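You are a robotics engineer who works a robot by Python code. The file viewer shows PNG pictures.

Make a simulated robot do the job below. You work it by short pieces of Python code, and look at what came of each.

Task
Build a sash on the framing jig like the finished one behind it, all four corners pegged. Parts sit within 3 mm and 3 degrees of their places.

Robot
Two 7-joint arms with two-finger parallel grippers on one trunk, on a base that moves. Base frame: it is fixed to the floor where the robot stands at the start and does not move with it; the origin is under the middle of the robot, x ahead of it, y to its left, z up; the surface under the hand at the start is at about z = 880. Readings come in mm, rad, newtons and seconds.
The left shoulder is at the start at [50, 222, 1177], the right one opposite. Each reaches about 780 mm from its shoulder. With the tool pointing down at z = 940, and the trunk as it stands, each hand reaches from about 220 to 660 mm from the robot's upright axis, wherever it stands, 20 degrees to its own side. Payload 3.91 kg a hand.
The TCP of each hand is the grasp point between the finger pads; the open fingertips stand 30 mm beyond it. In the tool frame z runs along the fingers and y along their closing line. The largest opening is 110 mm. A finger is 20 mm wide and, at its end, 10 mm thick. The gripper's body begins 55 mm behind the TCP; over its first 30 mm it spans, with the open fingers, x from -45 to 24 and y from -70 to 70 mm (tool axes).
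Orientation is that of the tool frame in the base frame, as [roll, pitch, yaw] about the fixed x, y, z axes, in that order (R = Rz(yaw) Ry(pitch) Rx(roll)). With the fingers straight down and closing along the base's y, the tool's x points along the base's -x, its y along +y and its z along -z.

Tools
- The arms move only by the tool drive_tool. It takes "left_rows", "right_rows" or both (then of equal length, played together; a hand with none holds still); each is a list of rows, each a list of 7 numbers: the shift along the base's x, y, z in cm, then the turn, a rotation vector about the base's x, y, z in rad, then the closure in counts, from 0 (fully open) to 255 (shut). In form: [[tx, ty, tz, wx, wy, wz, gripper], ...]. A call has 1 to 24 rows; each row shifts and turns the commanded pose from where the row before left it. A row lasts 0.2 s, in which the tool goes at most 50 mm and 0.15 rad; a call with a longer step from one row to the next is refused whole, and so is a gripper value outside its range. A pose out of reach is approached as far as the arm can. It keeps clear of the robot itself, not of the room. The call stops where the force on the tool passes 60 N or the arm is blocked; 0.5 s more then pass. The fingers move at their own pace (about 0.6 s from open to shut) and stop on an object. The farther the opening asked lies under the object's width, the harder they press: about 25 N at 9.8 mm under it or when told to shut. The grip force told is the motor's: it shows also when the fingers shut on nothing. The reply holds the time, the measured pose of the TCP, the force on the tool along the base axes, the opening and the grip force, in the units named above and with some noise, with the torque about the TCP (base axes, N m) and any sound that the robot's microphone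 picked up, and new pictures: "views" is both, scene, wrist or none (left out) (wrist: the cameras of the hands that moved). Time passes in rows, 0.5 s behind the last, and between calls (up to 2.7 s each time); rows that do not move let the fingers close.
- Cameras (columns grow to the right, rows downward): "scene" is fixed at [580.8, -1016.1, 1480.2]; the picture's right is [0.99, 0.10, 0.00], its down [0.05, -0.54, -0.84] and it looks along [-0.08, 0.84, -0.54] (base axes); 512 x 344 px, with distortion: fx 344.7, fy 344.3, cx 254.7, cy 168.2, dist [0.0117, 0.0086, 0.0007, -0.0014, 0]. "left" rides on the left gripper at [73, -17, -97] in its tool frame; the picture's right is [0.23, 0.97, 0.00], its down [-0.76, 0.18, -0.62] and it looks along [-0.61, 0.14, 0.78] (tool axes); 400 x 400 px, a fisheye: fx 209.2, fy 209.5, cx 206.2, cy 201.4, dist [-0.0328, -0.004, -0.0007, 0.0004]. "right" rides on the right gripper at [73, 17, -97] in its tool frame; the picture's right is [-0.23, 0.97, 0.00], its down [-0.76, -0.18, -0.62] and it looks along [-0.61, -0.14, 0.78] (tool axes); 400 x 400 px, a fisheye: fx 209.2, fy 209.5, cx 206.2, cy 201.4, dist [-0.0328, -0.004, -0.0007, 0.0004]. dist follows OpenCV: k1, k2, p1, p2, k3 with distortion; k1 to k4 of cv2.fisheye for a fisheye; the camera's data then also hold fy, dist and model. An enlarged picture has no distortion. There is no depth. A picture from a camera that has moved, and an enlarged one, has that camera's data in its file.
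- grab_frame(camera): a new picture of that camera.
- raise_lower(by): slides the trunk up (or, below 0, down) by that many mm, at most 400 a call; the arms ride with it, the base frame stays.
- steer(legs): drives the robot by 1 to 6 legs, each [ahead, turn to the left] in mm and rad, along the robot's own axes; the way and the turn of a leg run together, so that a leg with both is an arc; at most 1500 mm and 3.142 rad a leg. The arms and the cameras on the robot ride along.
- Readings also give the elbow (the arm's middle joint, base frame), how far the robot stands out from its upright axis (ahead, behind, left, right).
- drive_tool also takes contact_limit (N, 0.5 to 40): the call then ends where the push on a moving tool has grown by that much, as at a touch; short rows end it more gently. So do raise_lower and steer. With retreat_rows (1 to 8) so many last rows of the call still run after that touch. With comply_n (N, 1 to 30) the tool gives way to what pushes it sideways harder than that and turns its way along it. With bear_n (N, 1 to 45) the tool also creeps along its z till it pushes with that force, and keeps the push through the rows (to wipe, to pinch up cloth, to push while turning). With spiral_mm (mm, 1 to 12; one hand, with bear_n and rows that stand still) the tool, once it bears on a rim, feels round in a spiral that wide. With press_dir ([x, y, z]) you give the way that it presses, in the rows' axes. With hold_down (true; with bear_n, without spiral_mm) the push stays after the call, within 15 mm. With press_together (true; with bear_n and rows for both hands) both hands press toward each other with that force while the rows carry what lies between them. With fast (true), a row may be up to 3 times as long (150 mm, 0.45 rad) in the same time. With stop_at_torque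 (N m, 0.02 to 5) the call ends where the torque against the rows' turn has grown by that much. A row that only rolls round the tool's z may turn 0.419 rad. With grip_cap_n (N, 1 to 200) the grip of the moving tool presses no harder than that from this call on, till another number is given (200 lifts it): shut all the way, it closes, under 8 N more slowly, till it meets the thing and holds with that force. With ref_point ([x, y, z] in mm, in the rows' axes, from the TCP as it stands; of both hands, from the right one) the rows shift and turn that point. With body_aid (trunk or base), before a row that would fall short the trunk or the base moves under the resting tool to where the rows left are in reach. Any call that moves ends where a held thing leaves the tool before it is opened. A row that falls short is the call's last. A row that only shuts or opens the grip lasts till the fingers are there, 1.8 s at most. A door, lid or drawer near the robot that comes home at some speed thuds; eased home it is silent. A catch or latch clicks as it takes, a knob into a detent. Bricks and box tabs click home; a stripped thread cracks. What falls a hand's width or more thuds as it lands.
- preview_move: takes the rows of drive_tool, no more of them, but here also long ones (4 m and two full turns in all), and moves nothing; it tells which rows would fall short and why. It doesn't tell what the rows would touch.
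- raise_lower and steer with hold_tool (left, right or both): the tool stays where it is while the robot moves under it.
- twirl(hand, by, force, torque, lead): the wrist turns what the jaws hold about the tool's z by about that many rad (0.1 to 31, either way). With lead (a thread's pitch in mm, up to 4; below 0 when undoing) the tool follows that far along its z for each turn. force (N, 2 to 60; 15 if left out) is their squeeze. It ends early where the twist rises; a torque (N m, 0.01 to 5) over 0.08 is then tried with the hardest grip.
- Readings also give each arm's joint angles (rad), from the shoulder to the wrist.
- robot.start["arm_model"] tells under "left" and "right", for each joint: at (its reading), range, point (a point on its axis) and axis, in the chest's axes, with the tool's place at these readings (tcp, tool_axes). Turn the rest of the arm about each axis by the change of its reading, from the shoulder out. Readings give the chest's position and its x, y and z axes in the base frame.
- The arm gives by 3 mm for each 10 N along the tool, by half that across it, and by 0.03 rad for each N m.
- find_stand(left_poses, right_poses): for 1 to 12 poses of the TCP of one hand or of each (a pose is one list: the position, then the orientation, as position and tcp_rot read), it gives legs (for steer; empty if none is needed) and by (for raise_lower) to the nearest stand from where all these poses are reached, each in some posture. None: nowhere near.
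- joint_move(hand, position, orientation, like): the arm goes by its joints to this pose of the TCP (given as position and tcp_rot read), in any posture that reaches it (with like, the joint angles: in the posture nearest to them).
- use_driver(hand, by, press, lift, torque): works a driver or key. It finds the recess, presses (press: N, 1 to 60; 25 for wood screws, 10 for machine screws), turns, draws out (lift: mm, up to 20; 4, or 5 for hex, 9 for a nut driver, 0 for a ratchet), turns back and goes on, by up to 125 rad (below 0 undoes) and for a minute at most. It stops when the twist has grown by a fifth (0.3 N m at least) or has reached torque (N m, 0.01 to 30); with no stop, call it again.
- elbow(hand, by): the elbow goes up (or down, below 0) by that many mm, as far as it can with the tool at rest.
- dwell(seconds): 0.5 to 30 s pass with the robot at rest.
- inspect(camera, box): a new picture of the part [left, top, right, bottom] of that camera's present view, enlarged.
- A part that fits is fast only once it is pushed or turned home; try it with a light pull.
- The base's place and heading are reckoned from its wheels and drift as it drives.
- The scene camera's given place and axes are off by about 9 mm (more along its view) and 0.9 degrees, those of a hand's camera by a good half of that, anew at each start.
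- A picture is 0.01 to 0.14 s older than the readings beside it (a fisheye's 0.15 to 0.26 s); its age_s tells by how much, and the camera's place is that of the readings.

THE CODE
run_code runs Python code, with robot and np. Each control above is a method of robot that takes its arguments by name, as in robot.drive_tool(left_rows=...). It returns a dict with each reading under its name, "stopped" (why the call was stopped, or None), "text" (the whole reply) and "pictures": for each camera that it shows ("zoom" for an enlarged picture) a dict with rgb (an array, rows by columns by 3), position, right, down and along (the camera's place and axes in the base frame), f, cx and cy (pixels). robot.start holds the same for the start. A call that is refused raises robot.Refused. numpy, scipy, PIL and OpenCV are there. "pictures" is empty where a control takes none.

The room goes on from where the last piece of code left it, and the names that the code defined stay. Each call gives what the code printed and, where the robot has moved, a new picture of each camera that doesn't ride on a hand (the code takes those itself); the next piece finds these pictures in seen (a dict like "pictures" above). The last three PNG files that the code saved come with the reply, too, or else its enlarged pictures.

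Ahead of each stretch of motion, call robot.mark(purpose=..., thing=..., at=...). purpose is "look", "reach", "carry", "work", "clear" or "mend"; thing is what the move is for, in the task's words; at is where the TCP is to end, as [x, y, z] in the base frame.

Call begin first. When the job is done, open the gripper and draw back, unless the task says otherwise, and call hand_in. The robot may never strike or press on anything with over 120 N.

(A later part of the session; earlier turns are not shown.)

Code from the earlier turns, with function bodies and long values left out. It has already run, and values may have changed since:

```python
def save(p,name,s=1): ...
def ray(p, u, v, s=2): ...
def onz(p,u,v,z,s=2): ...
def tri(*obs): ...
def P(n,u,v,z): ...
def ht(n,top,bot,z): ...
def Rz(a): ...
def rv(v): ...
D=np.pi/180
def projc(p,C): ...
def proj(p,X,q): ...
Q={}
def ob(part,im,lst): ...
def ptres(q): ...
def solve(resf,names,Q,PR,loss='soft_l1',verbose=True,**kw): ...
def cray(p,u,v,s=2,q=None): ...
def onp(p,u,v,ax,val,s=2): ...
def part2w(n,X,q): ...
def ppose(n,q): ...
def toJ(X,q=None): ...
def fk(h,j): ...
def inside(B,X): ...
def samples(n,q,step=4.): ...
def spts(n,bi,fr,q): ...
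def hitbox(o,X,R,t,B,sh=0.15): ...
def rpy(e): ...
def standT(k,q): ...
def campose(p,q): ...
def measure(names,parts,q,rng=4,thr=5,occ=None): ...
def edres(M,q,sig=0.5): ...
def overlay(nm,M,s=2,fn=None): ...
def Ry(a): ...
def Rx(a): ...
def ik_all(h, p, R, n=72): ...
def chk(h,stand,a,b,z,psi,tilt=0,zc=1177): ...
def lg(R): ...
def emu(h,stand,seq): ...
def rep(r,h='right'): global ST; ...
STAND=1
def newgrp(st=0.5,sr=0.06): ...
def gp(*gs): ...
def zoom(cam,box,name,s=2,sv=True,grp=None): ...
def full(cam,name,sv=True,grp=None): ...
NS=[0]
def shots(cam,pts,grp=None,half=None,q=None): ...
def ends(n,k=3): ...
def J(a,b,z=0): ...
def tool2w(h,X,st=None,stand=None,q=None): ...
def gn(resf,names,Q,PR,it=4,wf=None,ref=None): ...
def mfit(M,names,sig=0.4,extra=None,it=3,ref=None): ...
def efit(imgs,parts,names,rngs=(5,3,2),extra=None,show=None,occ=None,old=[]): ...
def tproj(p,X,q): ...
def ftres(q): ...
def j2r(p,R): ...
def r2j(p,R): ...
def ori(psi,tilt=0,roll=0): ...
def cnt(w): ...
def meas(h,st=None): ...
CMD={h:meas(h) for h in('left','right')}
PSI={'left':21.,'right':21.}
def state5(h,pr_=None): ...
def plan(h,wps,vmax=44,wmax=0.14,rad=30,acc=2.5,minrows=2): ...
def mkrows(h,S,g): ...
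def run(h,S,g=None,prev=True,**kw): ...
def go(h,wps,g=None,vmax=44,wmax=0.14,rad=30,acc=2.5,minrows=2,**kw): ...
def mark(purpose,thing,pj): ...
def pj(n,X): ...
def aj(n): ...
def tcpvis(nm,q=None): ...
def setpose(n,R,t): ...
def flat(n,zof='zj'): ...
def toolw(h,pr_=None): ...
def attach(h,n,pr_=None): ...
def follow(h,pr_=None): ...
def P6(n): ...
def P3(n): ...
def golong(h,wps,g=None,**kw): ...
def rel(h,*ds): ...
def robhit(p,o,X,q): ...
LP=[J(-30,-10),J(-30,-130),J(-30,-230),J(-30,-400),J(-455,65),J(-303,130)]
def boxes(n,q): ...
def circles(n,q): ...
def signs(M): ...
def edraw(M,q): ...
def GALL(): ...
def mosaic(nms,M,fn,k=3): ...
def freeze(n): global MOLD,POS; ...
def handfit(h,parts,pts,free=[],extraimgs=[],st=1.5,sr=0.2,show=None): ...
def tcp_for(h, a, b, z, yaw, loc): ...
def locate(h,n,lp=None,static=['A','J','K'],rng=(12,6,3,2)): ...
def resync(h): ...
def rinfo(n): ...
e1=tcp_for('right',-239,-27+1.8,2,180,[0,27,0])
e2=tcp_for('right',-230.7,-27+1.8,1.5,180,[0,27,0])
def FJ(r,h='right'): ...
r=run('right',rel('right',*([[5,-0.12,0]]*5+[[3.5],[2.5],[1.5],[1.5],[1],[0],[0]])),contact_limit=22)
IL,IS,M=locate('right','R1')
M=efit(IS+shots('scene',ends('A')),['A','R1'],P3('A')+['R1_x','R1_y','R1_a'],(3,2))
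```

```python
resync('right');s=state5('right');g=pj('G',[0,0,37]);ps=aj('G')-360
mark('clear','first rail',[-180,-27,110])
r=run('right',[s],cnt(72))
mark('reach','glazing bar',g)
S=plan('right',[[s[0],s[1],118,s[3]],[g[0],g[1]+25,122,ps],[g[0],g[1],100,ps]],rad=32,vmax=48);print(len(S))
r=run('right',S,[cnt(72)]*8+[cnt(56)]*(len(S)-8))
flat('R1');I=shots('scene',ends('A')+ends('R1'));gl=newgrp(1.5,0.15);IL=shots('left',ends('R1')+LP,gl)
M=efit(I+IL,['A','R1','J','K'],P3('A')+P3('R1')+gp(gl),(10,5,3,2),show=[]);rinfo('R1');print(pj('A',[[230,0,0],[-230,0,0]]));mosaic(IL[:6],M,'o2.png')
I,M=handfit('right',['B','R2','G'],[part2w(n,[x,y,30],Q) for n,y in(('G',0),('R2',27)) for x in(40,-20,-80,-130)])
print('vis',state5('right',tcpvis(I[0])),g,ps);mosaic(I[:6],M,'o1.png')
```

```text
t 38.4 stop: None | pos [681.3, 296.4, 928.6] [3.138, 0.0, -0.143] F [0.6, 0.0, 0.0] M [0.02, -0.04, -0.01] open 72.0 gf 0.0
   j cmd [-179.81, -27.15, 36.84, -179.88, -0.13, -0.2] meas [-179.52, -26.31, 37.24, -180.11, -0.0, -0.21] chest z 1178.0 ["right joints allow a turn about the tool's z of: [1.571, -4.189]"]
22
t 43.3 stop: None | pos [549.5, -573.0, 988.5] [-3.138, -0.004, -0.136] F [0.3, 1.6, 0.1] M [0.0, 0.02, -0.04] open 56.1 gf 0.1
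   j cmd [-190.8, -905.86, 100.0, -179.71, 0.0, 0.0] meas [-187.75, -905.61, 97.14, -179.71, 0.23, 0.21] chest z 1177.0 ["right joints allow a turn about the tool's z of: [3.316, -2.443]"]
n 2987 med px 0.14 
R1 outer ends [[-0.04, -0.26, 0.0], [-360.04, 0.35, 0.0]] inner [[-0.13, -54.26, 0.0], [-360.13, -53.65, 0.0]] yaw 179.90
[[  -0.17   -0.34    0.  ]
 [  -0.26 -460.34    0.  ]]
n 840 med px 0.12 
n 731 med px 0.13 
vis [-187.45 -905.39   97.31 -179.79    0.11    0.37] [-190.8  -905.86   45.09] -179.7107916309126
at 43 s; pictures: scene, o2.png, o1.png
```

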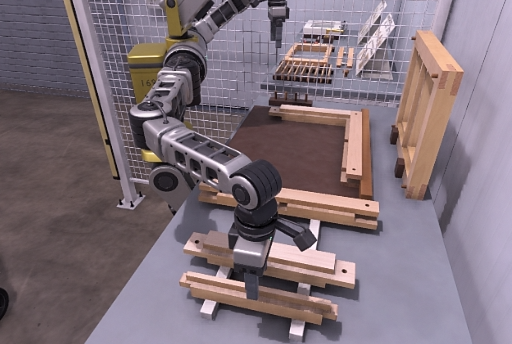

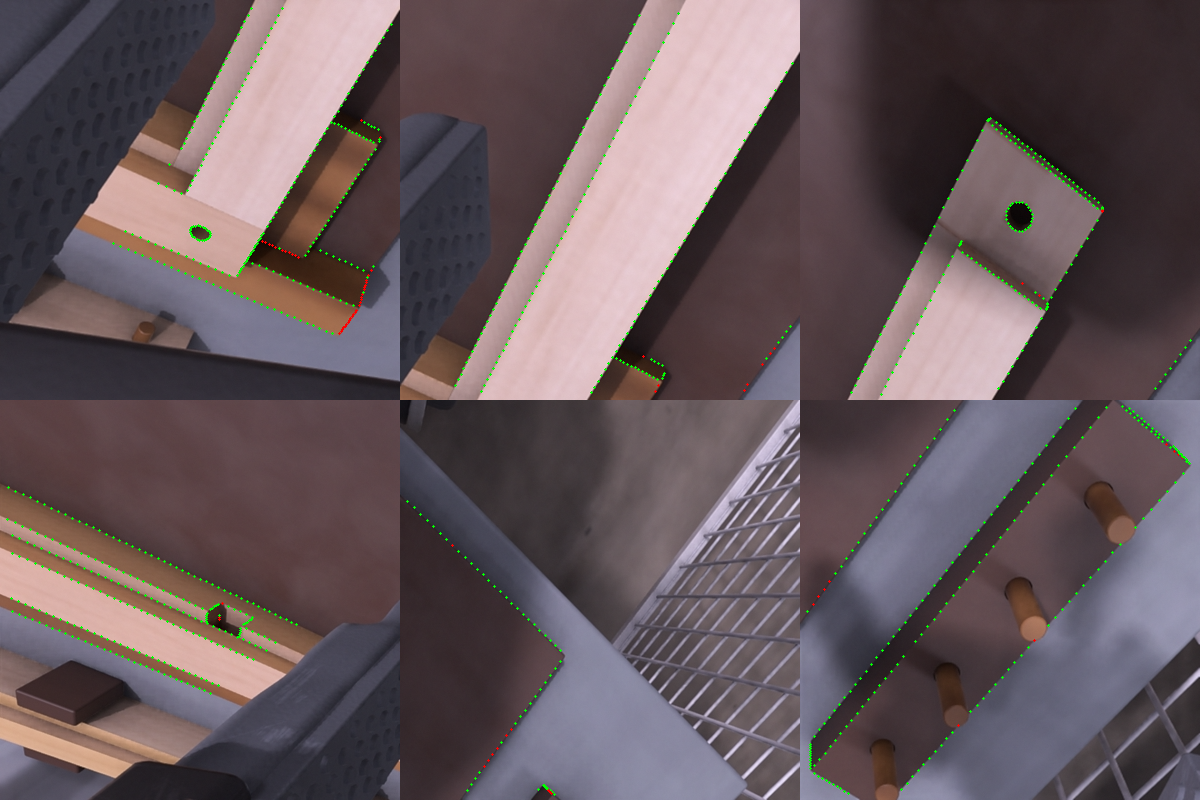

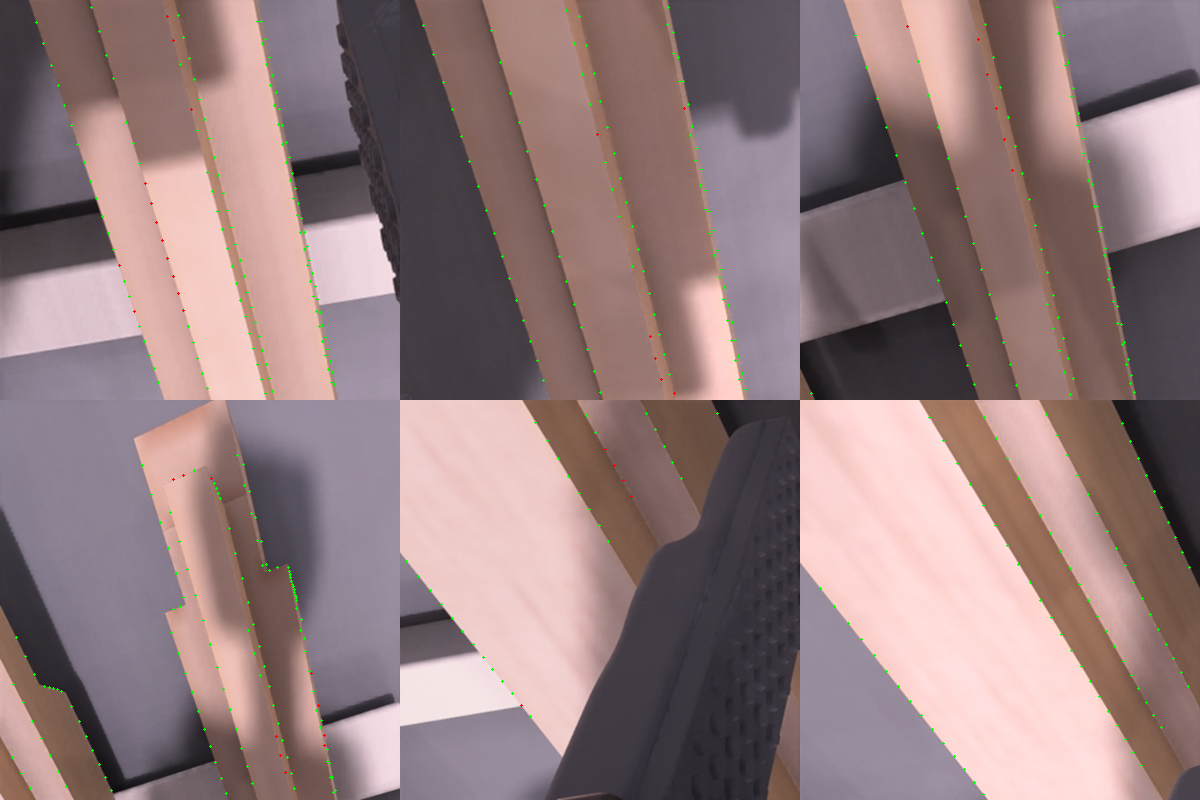

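```python
CMD['right']=tcpvis(I[0]);freeze('G')
g=pj('G',[-45,0,37])
S=plan('right',[[g[0]-12,g[1],72,ps,9],[*g,ps,12]],vmax=20,acc=1.5,rad=20);S=np.r_[S,[S[-1]]*2]
r=run('right',S,[cnt(56)]*(len(S)-1)+[255.])
I,M=handfit('right',['B','R2','G'],[part2w(n,[x,y,30],Q) for n,y in(('G',0),('R2',27)) for x in(-140,-100,-60,-20)],P3('G'),shots('scene',ends('G')))
print('vis',state5('right',tcpvis(I[0])),pj('G',[-45,0,37]),aj('G'));mosaic(I[:6],M,'o1.png');_=full('right','R4')
```

```text
t 45.7 stop: None | pos [590.3, -577.5, 939.1] [3.134, -0.213, -0.136] F [0.5, 0.5, 0.5] M [0.05, -0.03, 0.02] open 33.7 gf 24.7
   j cmd [-145.8, -905.63, 45.09, -179.71, 12.0, 0.0] meas [-146.72, -904.32, 47.74, -179.8, 12.21, -0.38] chest z 1177.1 ["right joints allow a turn about the tool's z of: [3.491, -2.443]"]
n 567 med px 0.16 
n 1013 med px 0.24 G_x=536.39(0.03)  G_y=-580.19(0.02)  G_a=171.49(0.01)
vis [-146.76 -904.81   47.92 -179.78   11.99   -0.36] [-145.82 -904.87   45.09] 180.4609404602237
at 46 s; pictures: scene, o1.png, R4.png
```

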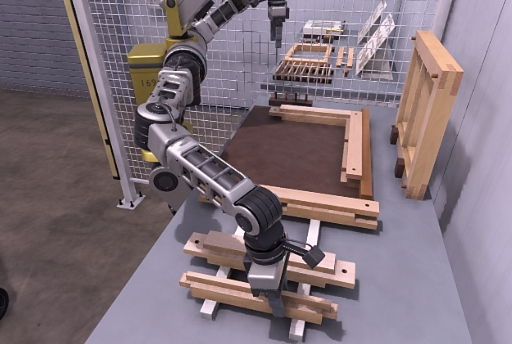

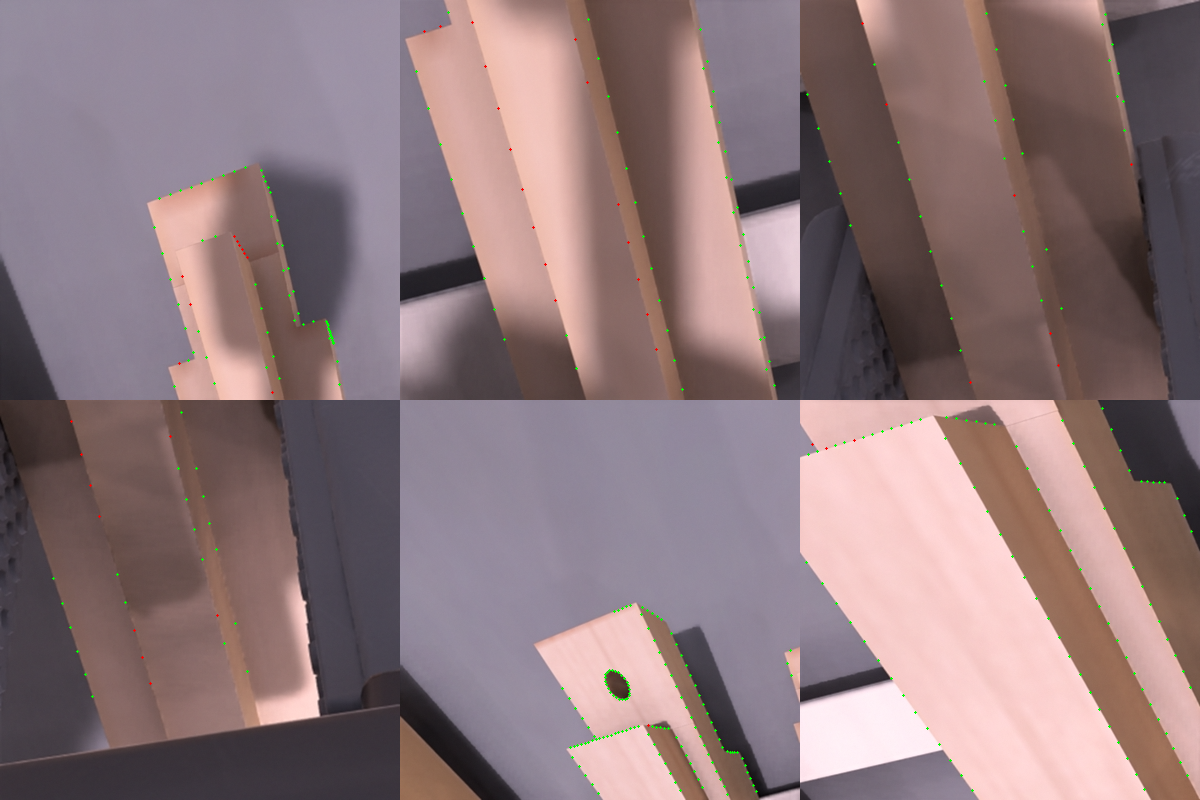

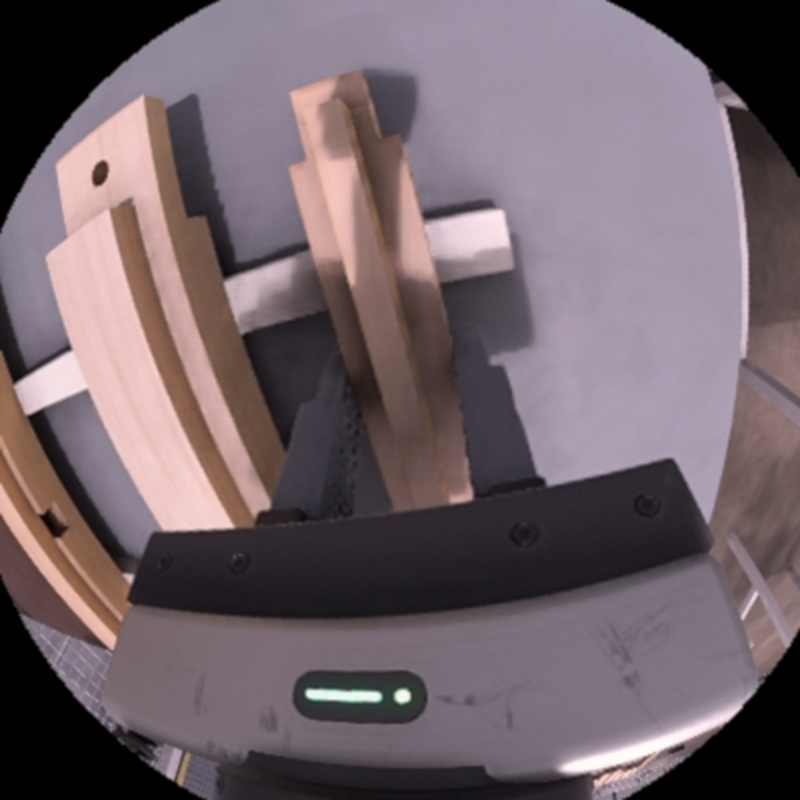

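```python
CMD['right']=tcpvis(I[0]);attach('right','G')
mark('carry','glazing bar into the stile',[-135,-230,40])
s=state5('right');e=tcp_for('right',-215,-230.35,5,180,[0,0,0]);print(e)
r=golong('right',[[s[0]-3,s[1]+3,116,*s[3:]],[e[0],e[1]-15,108,*e[3:]],e],rad=35,acc=3.5)
def locate2(h,n,pts,static=['A','J','K','R1'],left=True):
    follow(h,meas(h));g_=newgrp(1.5,0.15);g2=newgrp(1.5,0.2);o='left' if h=='right' else 'right'
    IL=shots(o,ends(n,4)+LP,g_);fl='%s%d_f'%(o[0],NS[0])
    IS=shots('scene',ends(n,3));fs='s%d_f'%NS[0]
    IR=shots(h,[part2w(n,p,Q) for p in pts],g2);fr='%s%d_f'%(h[0],NS[0])
    if not left: IL=[]
    efit([fl,fs,fr],[n]+static,P6(n)+gp(g_,g2),(5,3,2),show=[])
    M=efit(IL+IS+IR,[n]+static,P6(n)+gp(g_,g2),(10,5,3,2),show=P6(n))
    attach(h,n,tcpvis(fr));CMD[h]=tcpvis(fr)
    return IL,IS,IR,M
GP=[[-152,0,25],[-100,0,30],[-60,0,30],[-170,60,30],[-170,-60,30],[-170,130,30],[-170,-130,30],[-100,-190,30]]
IL,IS,IR,M=locate2('right','G',GP);rinfo('G');mosaic(IR[:6],M,'o1.png');mosaic(IS,M,'o2.png',2)
```

```text
[-170.94 -230.28   44.83 -180.25   11.99   -0.46]
rows 21
t 50.3 stop: None | pos [659.0, 92.5, 932.5] [3.139, -0.215, -0.14] F [-0.5, 0.1, -0.8] M [-0.01, -0.06, 0.04] open 33.7 gf 25.4
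   j cmd [-170.94, -230.28, 44.83, -180.25, 11.99, -0.46] meas [-172.93, -231.32, 41.14, -179.97, 12.32, -0.14] chest z 1177.5 ["right joints allow a turn about the tool's z of: [1.396, -4.712]"]
n 3399 med px 0.20 
n 3085 med px 0.15 G_x=614.81(0.04)  G_y=88.42(0.08)  G_z=894.42(0.05)  G_a=171.35(0.03)  G_r=-0.16(0.09)  G_p=0.07(0.03)
G tips [[-66.57558284682096, -231.71807503022634, 3.242630966156412], [-368.57060269781886, -233.41239898784542, 2.87215624088185]] yaw 180.32155136932698 roll -0.16367792816519103
at 50 s; pictures: scene, o1.png, o2.png
```

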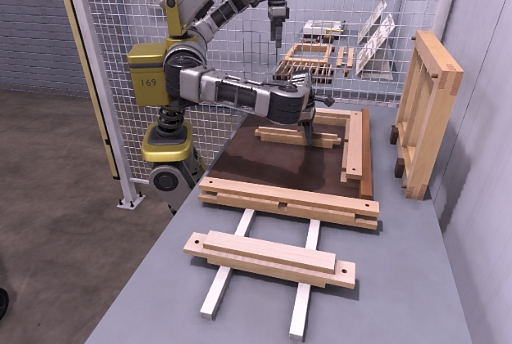

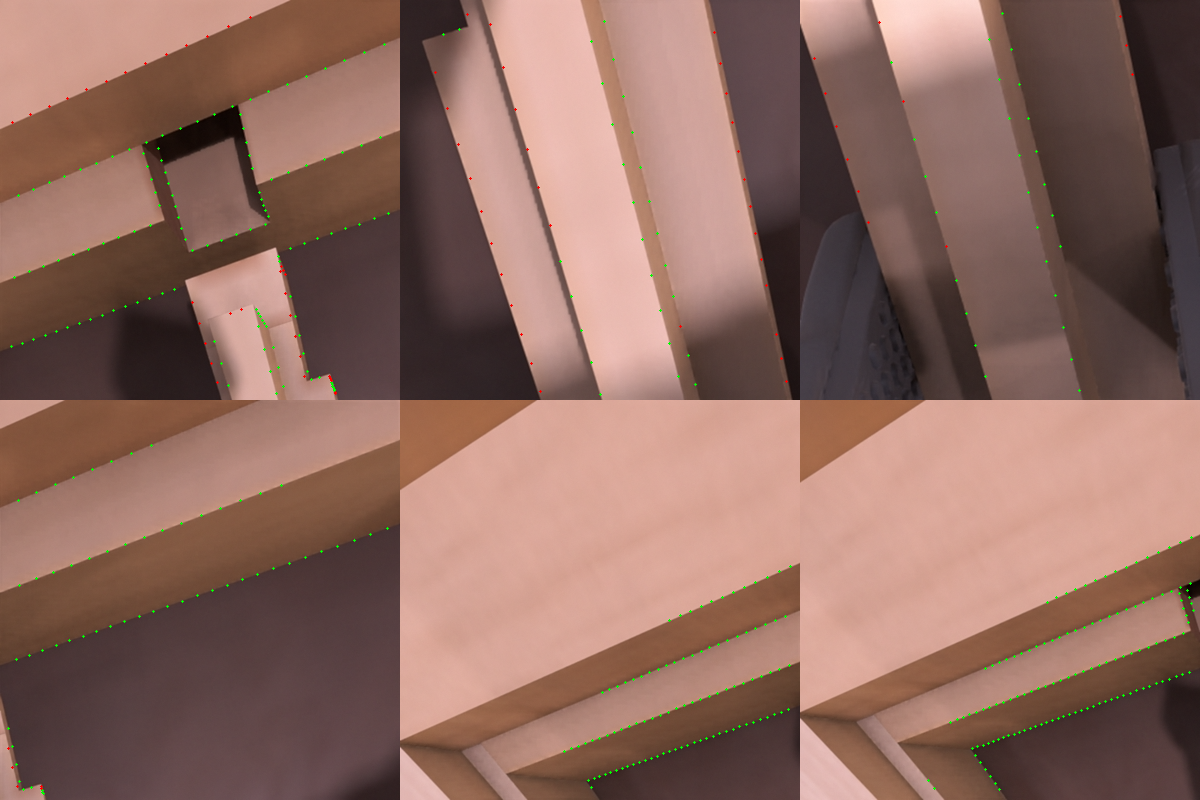

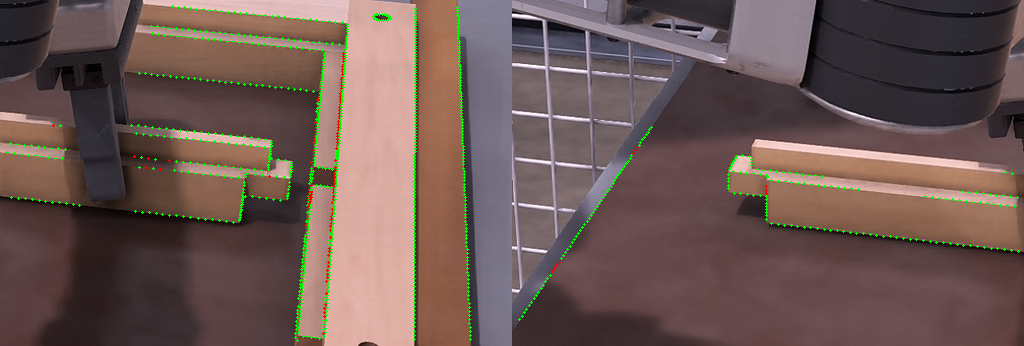

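```python
r=rep(robot.dwell(seconds=0.5));print(state5('right',meas('right')))
IL,IS,IR,M=locate2('right','G',GP);rinfo('G');print(state5('right'));mosaic(IR[:6],M,'o1.png');mosaic(IS,M,'o2.png',2)
```

```text
t 50.8 stop: None | pos [658.6, 92.3, 932.7] [3.137, -0.216, -0.14] F [0.6, -0.4, -1.0] M [0.0, -0.09, -0.04] open 33.7 gf 24.9
[-173.29 -231.58   41.34 -179.99   12.38   -0.26]
n 3386 med px 0.22 
n 3081 med px 0.13 G_x=614.51(0.04)  G_y=89.46(0.05)  G_z=893.49(0.04)  G_a=171.38(0.02)  G_r=-0.18(0.05)  G_p=0.11(0.02)
G tips [[-67.04048963976508, -230.67753988273012, 2.409920664529295], [-369.03450229604505, -232.49116358813788, 1.838003875275831]] yaw 180.34426024637565 roll -0.18464001047129974
[-174.13 -231.41   42.05 -179.91   12.17   -0.15]
at 51 s; pictures: scene, o1.png, o2.png
```

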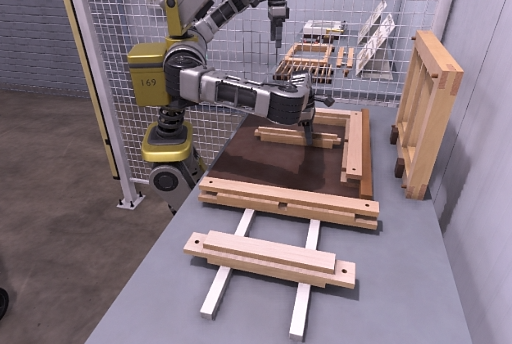

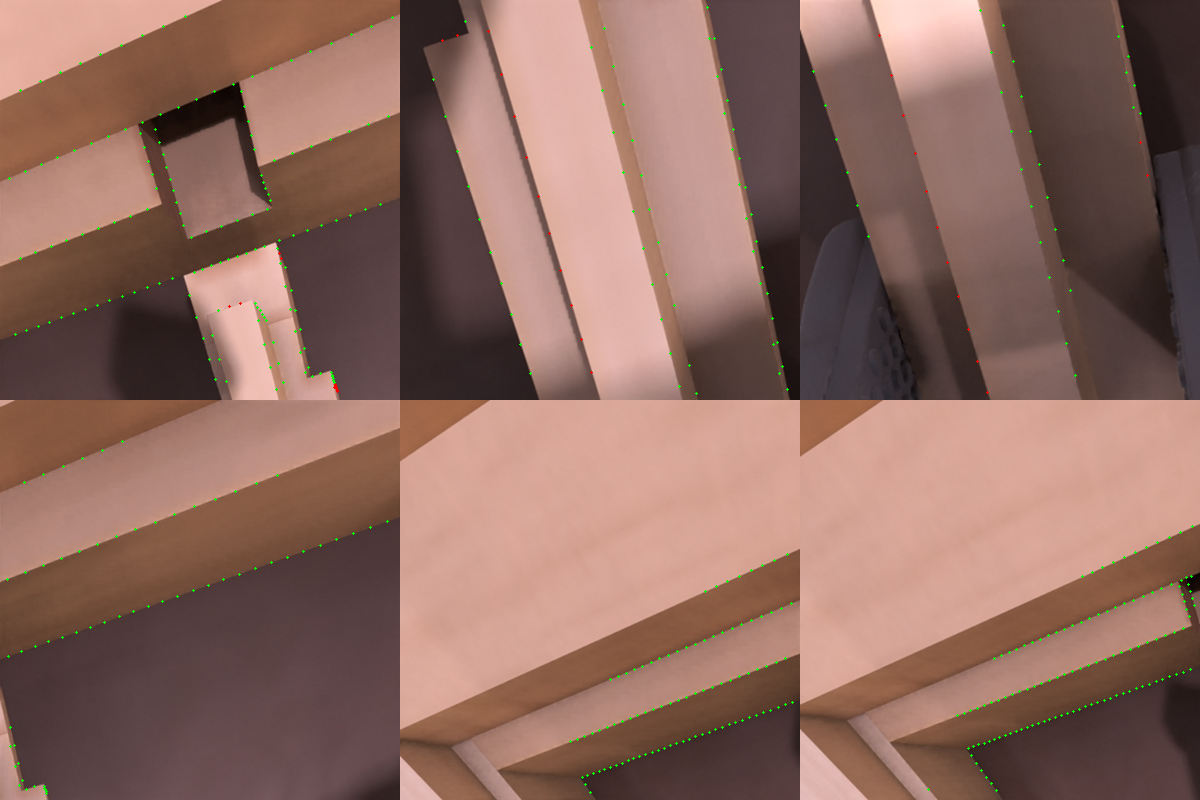

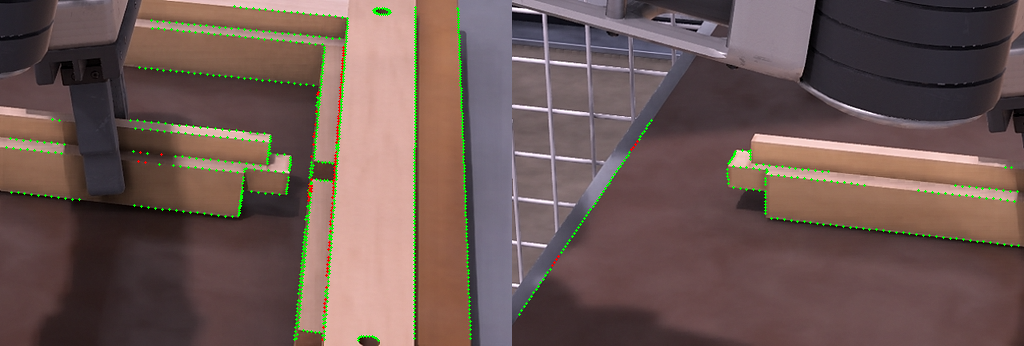

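```python
bm=pj('A',[0,54,20]);print(bm)
e=tcp_for('right',bm[0]-2.5,bm[1],1.2,180,[-151,0,0])
S=plan('right',[e],vmax=5,acc=1);r=run('right',np.r_[S,[S[-1]]],contact_limit=6);print(FJ(r))
IL,IS,IR,M=locate2('right','G',GP);rinfo('G');_=overlay(IR[0],M,fn='o1.png')
```

```text
[ -54.21 -230.33   20.  ]
t 51.7 stop: None | pos [670.5, 91.8, 933.0] [3.136, -0.205, -0.147] F [-0.3, -0.5, -1.0] M [-0.02, -0.03, 0.02] open 33.7 gf 24.8
   j cmd [-163.73, -230.29, 41.04, -180.26, 12.06, -0.4] meas [-161.44, -230.4, 41.64, -180.41, 11.74, -0.4] chest z 1177.5 ["right joints allow a turn about the tool's z of: [1.396, -4.538]"]
[-0.23 -0.54 -1.  ]
n 3349 med px 0.21 
n 3047 med px 0.13 G_x=625.40(0.05)  G_y=88.70(0.06)  G_z=894.16(0.05)  G_a=171.00(0.02)  G_r=-0.12(0.06)  G_p=-0.40(0.03)
G tips [[-56.15954812327351, -230.7214449089414, 1.7484940414826724], [-358.1522455447647, -230.56141036998562, 3.8425554154687234]] yaw 179.9692056106891 roll -0.12452102836090082
at 52 s; pictures: scene, o1.png
```

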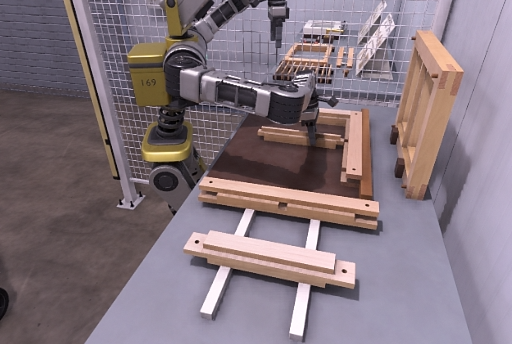

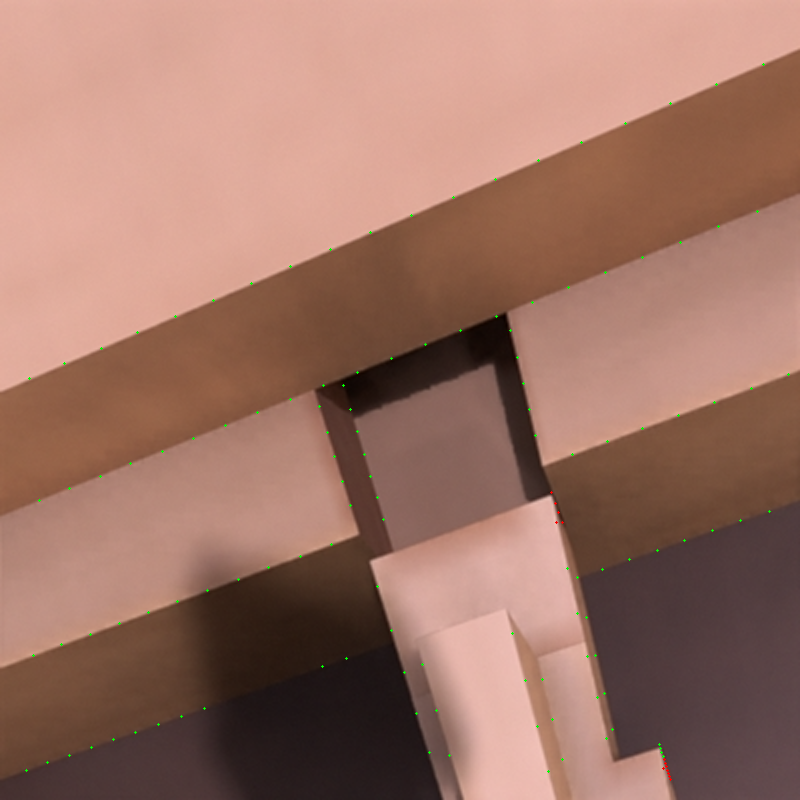

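```python
r=run('right',rel('right',[1,0.35,-0.3],[1.5,0,-0.3],[1.5,0,-0.2],[2,0,-0.6,0,0.1],[2,0,-0.7,0,0.1],[1.5,0,-0.7,0,0.1],[0]),contact_limit=7);print(FJ(r))
IL,IS,IR,M=locate2('right','G',GP);rinfo('G');_=overlay(IR[0],M,fn='o1.png')
```

```text
t 53.5 stop: None | pos [681.5, 91.9, 930.0] [3.136, -0.206, -0.149] F [0.3, 0.0, 0.5] M [0.02, 0.03, 0.02] open 33.7 gf 25.6
   j cmd [-154.77, -230.25, 39.54, -180.38, 12.03, -0.42] meas [-150.57, -228.75, 38.64, -180.53, 11.8, -0.42] chest z 1177.5 ["right joints allow a turn about the tool's z of: [1.745, -4.538]"]
[0.3  0.04 0.5 ]
n 3289 med px 0.21 
n 3018 med px 0.15 G_x=638.32(0.04)  G_y=87.61(0.08)  G_z=891.41(0.05)  G_a=170.77(0.02)  G_r=0.07(0.05)  G_p=0.02(0.03)
G tips [[-43.223293225072446, -230.3957613859487, 0.10406806054038498], [-345.2201326264953, -229.0189633833587, -0.011771532428156206]] yaw 179.73877705027226 roll 0.07487881180188499
at 53 s; pictures: scene, o1.png
```

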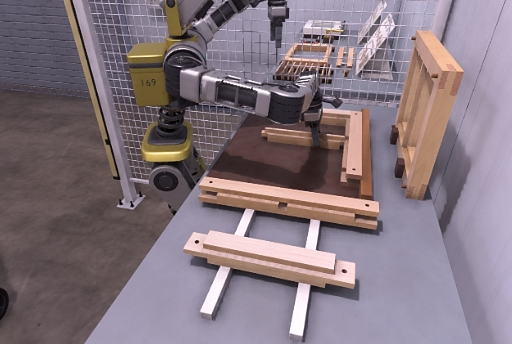

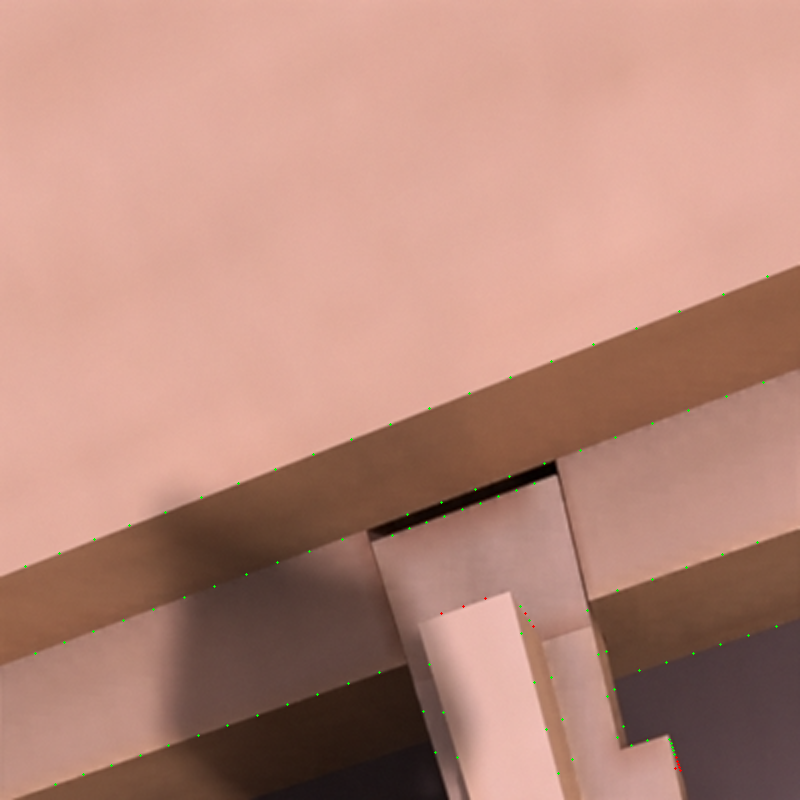

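```python
mark('work','glazing bar into the stile',[-136,-230,40])
r=run('right',rel('right',[2.5,-.1,0,.05],[3,-.1,0,.05],[3,-.1,0,.05],[3,-.1,0,.05],[2,-.1,0,.05],[1.5],[1],[0],[0]),contact_limit=16);print(FJ(r))
IL,IS,IR,M=locate2('right','G',GP);rinfo('G');_=overlay(IR[0],M,fn='o1.png')
```

```text
t 55.4 stop: None | pos [695.5, 88.1, 931.4] [3.138, -0.206, -0.146] F [-1.3, 0.7, -0.8] M [0.05, -0.04, 0.09] open 33.7 gf 25.2
   j cmd [-134.2, -230.37, 40.02, -180.25, 11.89, -0.44] meas [-136.17, -230.55, 40.04, -180.33, 11.8, -0.27] chest z 1177.5 ["right joints allow a turn about the tool's z of: [1.571, -4.538]"]
[-1.39  0.51 -0.8 ]
n 3157 med px 0.21 
n 2765 med px 0.14 G_x=652.34(0.09)  G_y=84.77(0.11)  G_z=891.35(0.06)  G_a=170.87(0.03)  G_r=0.04(0.06)  G_p=0.01(0.03)
G tips [[-28.9317510552674, -230.76523286838815, 0.022259603590896404], [-330.9304526326858, -229.88257445694677, -0.049571323754321384]] yaw 179.8325356719384 roll 0.043210241665858726
at 55 s; pictures: scene, o1.png
```

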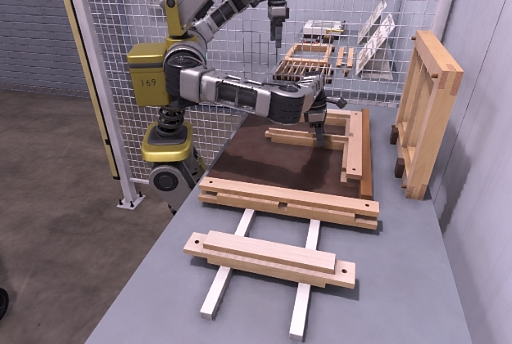

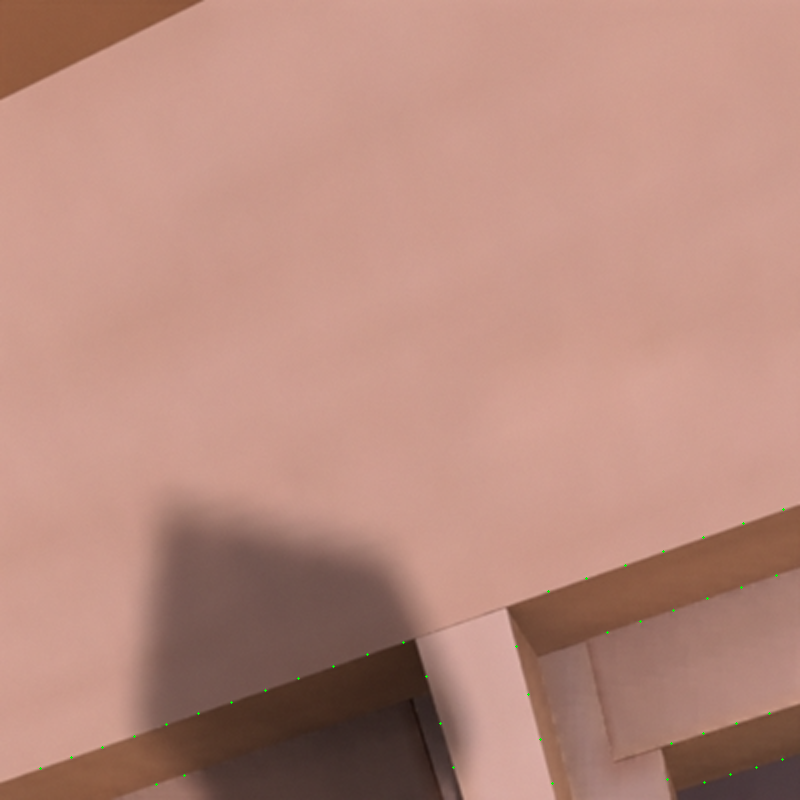

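```python
s=state5('right');g=pj('R2',[0,27,37]);ps=aj('R2')-360
mark('clear','glazing bar',[-140,-230,110])
r=run('right',[s],cnt(54))
mark('reach','second rail',g)
S=plan('right',[[s[0]-6,s[1],120,s[3],10],[g[0],g[1]+25,122,ps],[g[0],g[1],98,ps]],rad=32,vmax=46,acc=3.5);S=np.r_[S,[S[-1]]];print(len(S))
r=run('right',S,[cnt(54)]*4+[cnt(74)]*(len(S)-4))
flat('G')
def survey(parts,static=['J','K']):
    pts=sum([ends(n) for n in parts],[]);I=shots('scene',pts);gl=newgrp(1.5,0.15);IL=shots('left',pts+LP,gl)
    M=efit(I+IL,parts+static,sum([P3(n) for n in parts],[])+gp(gl),(10,5,3,2),show=[])
    for n in parts:
        if n in('A','B'): print(n,np.round(pj(n,[[230,0,0],[-230,0,0]]),2).tolist())
        else: rinfo(n)
    return I,IL,M
survey(['A','R1','G'])
I,M=handfit('right',['B','R2'],[part2w(n,[x,y,30],Q) for n,y in(('R2',0),('R2',54),('B',27)) for x in(40,-20,-80,-130)])
print('vis',state5('right',tcpvis(I[0])),g,ps);mosaic(I[:6],M,'o1.png')
```

```text
t 56.0 stop: None | pos [697.2, 89.1, 930.8] [3.133, -0.213, -0.145] F [0.8, 0.1, 0.0] M [-0.03, -0.01, -0.01] open 53.8 gf 0.1
   j cmd [-136.1, -230.44, 39.89, -180.33, 11.85, -0.27] meas [-134.63, -229.32, 39.44, -180.34, 12.2, -0.55] chest z 1177.5 ["right joints allow a turn about the tool's z of: [1.571, -4.538]"]
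19
t 60.2 stop: None | pos [561.8, -479.6, 989.8] [3.14, -0.006, -0.146] F [-0.5, 0.6, 0.4] M [-0.03, -0.01, -0.02] open 74.8 gf 0.0
   j cmd [-190.83, -810.79, 98.0, -180.62, 0.0, 0.0] meas [-188.71, -811.41, 98.44, -180.28, 0.34, -0.09] chest z 1177.0 ["right joints allow a turn about the tool's z of: [2.967, -2.793]"]
n 4019 med px 0.13 
A [[-0.17, -0.33, 0.0], [-0.15, -460.33, 0.0]]
R1 outer ends [[0.08, -0.34, 0.0], [-359.92, 0.36, 0.0]] inner [[-0.03, -54.34, 0.0], [-360.03, -53.64, 0.0]] yaw 179.89
G tips [[-28.868445425956768, -230.644509638654, 0.0], [-330.86708766292537, -229.73892307322998, 0.0]] yaw 179.82819084125404 roll None
n 507 med px 0.07 
n 649 med px 0.07 
vis [-188.96 -811.83   99.52 -180.22    0.23   -0.16] [-190.83 -810.79   45.09] -180.62233991674793
at 60 s; pictures: scene, o1.png
```

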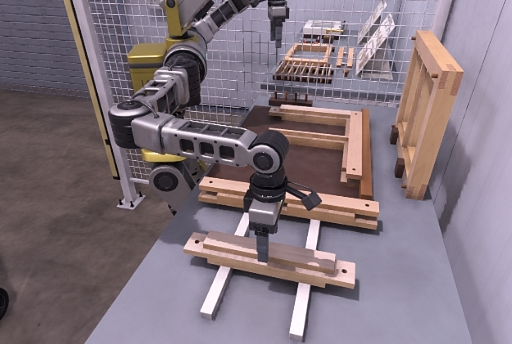

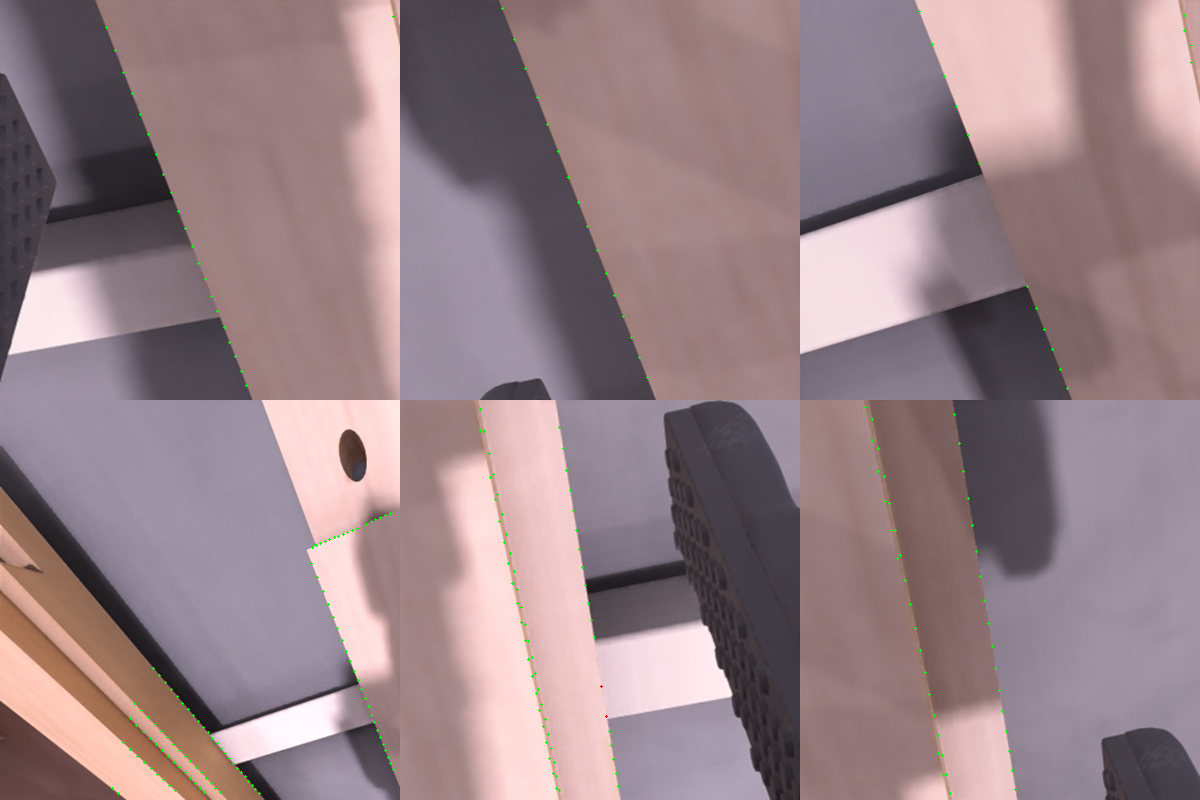

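```python
def blend(a,b,f=0.5): return a[0]*(1-f)+b[0]*f,rv(f*lg(b[1]@a[1].T))@a[1]
CMD['right']=blend(CMD['right'],tcpvis(I[0]),0.6);freeze('R2')
S=plan('right',[[*g,ps]],vmax=22,acc=1.5);S=np.r_[S,[S[-1]]*2]
r=run('right',S,[cnt(74)]*(len(S)-1)+[255.])
I,M=handfit('right',['B','R2'],[part2w(n,[x,y,30],Q) for n,y in(('R2',0),('R2',54),('B',27)) for x in(20,-30,-80)],P3('R2'),shots('scene',ends('R2')))
print('vis',state5('right',tcpvis(I[0])),pj('R2',[0,27,37]),aj('R2'))
assert 52<r['right_opening']<56
CMD['right']=tcpvis(I[0]);attach('right','R2')
mark('carry','second rail into the stile',[-180,-433,37])
s=state5('right');PSI['right']=0;e=tcp_for('right',-243,-435,5,0,[0,27,0]);PSI['right']=s[3];print(e)
S=plan('right',[[s[0],s[1],106,s[3]+4,0,0],[e[0],e[1],100,e[3]-5,0,0],e],rad=30,acc=3,wmax=0.147);S=np.r_[S,[S[-1]]*2];print(len(S))
r=run('right',S[:5])
if not r['stopped']:
    print(r['right_opening']);r=run('right',S[5:29])
if len(S)>29 and not r['stopped']: r=run('right',S[29:])
IL,IS,M=locate('right','R2',static=['A','J','K','R1','G']);rinfo('R2');mosaic(IL[:6],M,'o1.png');mosaic(IS,M,'o2.png',2)
```

```text
t 62.8 stop: None | pos [559.8, -478.5, 936.3] [3.138, -0.005, -0.157] F [-0.4, -0.1, -0.7] M [-0.02, 0.0, 0.03] open 53.9 gf 24.6
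   j cmd [-190.83, -810.79, 45.09, -180.62, 0.0, 0.0] meas [-190.84, -810.6, 44.94, -180.91, 0.28, -0.21] chest z 1177.0 ["right joints allow a turn about the tool's z of: [2.967, -2.793]"]
n 297 med px 0.10 
n 775 med px 0.14 R2_x=555.63(0.03)  R2_y=-460.00(0.02)  R2_a=170.44(0.01)
vis [-190.38 -810.56   44.69 -180.72    0.13   -0.2 ] [-190.82 -810.51   45.09] 179.41026493628144
[-243.44 -434.95   41.6    -0.13   -0.13    0.2 ]
28
t 64.8 stop: None | pos [559.6, -431.0, 997.3] [3.141, -0.003, 0.282] F [0.1, 0.5, -2.7] M [-0.02, 0.01, -0.01] open 53.9 gf 25.0
   j cmd [-196.93, -764.2, 105.26, -155.54, 0.0, 0.0] meas [-197.72, -763.6, 105.94, -155.76, 0.17, 0.04] chest z 1177.2 ["right joints allow a turn about the tool's z of: [3.316, -2.618]"]
53.9
t 69.5 stop: None | pos [560.8, -97.5, 931.1] [3.141, -0.007, 2.997] F [0.7, 0.6, -3.8] M [0.02, 0.02, -0.02] open 53.9 gf 24.5
   j cmd [-243.44, -434.95, 41.6, -0.13, -0.13, 0.2] meas [-243.43, -433.24, 39.74, -0.2, -0.4, 0.04] chest z 1179.7 ["right joints allow a turn about the tool's z of: [4.712, -1.047]"]
n 3440 med px 0.21 
n 2492 med px 0.16 R2_x=553.88(0.05)  R2_y=-132.54(0.19)  R2_z=894.28(0.12)  R2_a=-9.14(0.07)  R2_r=0.08(0.09)  R2_p=0.25(0.05)
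R2 outer ends [[-423.32, -459.78, 3.7], [-63.32, -460.87, 2.14]] inner [[-423.16, -405.78, 3.78], [-63.16, -406.87, 2.21]] yaw -0.17
at 70 s; pictures: scene, o1.png, o2.png
```

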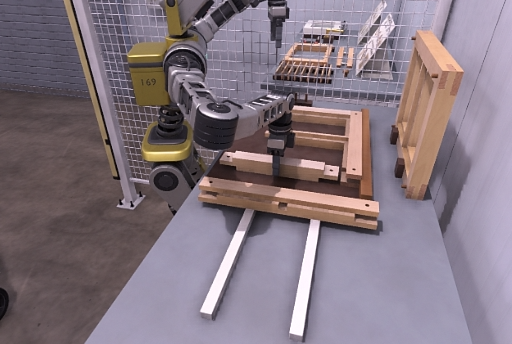

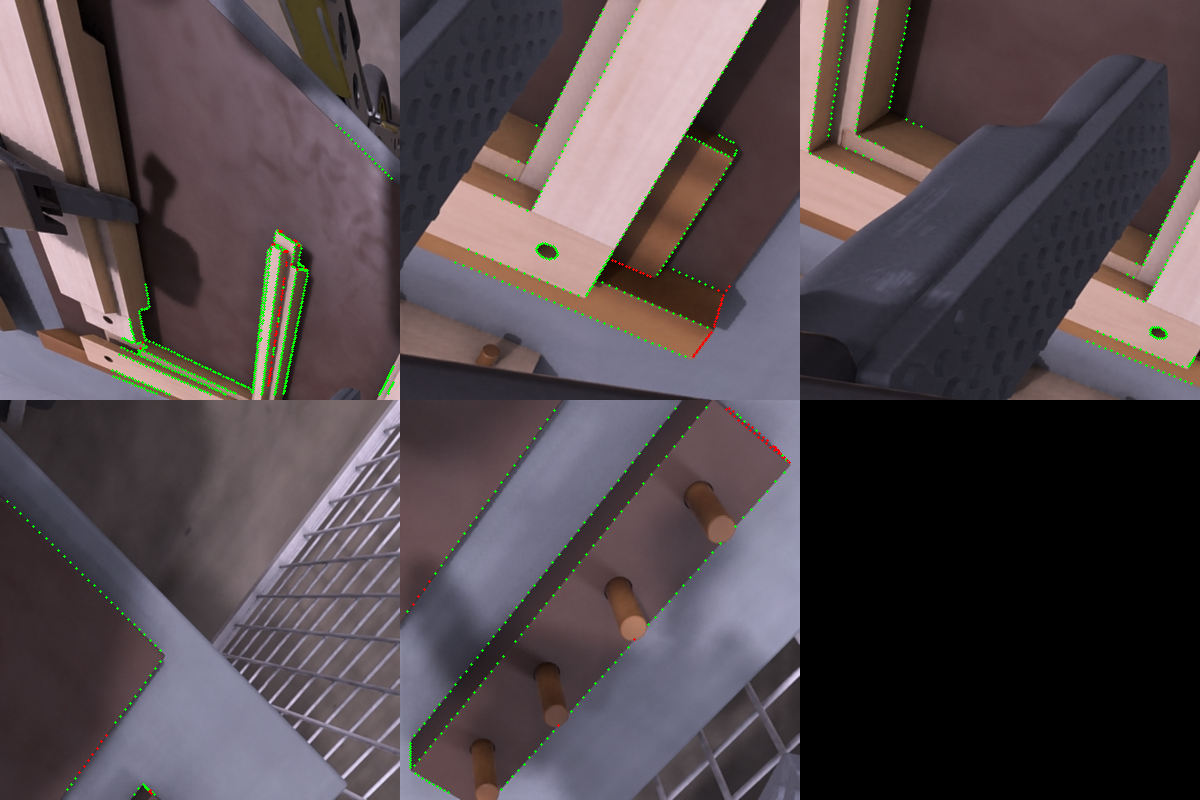

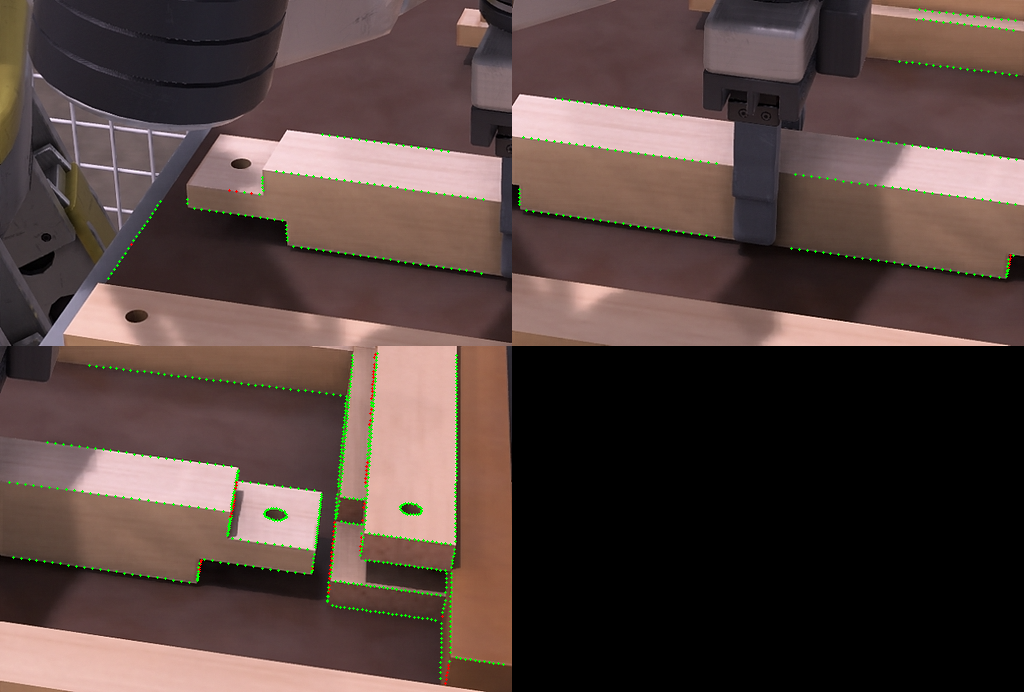

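```python
resync('right')
r=run('right',rel('right',[2,-0.4,0,0.05,0.08],[3,-0.4,-0.3,0.05,0.08],[3,0,-0.3,0.05,0.08],[3,0,-0.3],[2,0,-0.8],[1.5,0,-0.9],[1.5,0,-0.8],[0],[0]),contact_limit=8);print(FJ(r))
ST5=['A','J','K','R1','G']
IL,IS,M=locate('right','R2',static=ST5);rinfo('R2');_=overlay(IS[-1],M,fn='o1.png')
```

```text
t 71.5 stop: None | pos [576.2, -101.6, 930.5] [3.138, 0.0, 3.003] F [0.0, -0.6, -2.7] M [-0.02, 0.0, -0.01] open 53.9 gf 24.7
   j cmd [-227.52, -434.13, 36.16, -0.15, -0.14, 0.28] meas [-227.61, -435.14, 39.14, 0.14, -0.0, 0.21] chest z 1179.7 ["right joints allow a turn about the tool's z of: [4.712, -1.047]"]
[ 0.08 -0.59 -2.7 ]
n 3357 med px 0.20 
n 2596 med px 0.15 R2_x=569.09(0.04)  R2_y=-136.22(0.18)  R2_z=893.44(0.11)  R2_a=-8.71(0.07)  R2_r=0.23(0.09)  R2_p=-0.25(0.05)
R2 outer ends [[-407.72, -462.41, 1.3], [-47.72, -460.76, 2.86]] inner [[-407.96, -408.41, 1.51], [-47.97, -406.77, 3.08]] yaw 0.26
at 72 s; pictures: scene, o1.png
```

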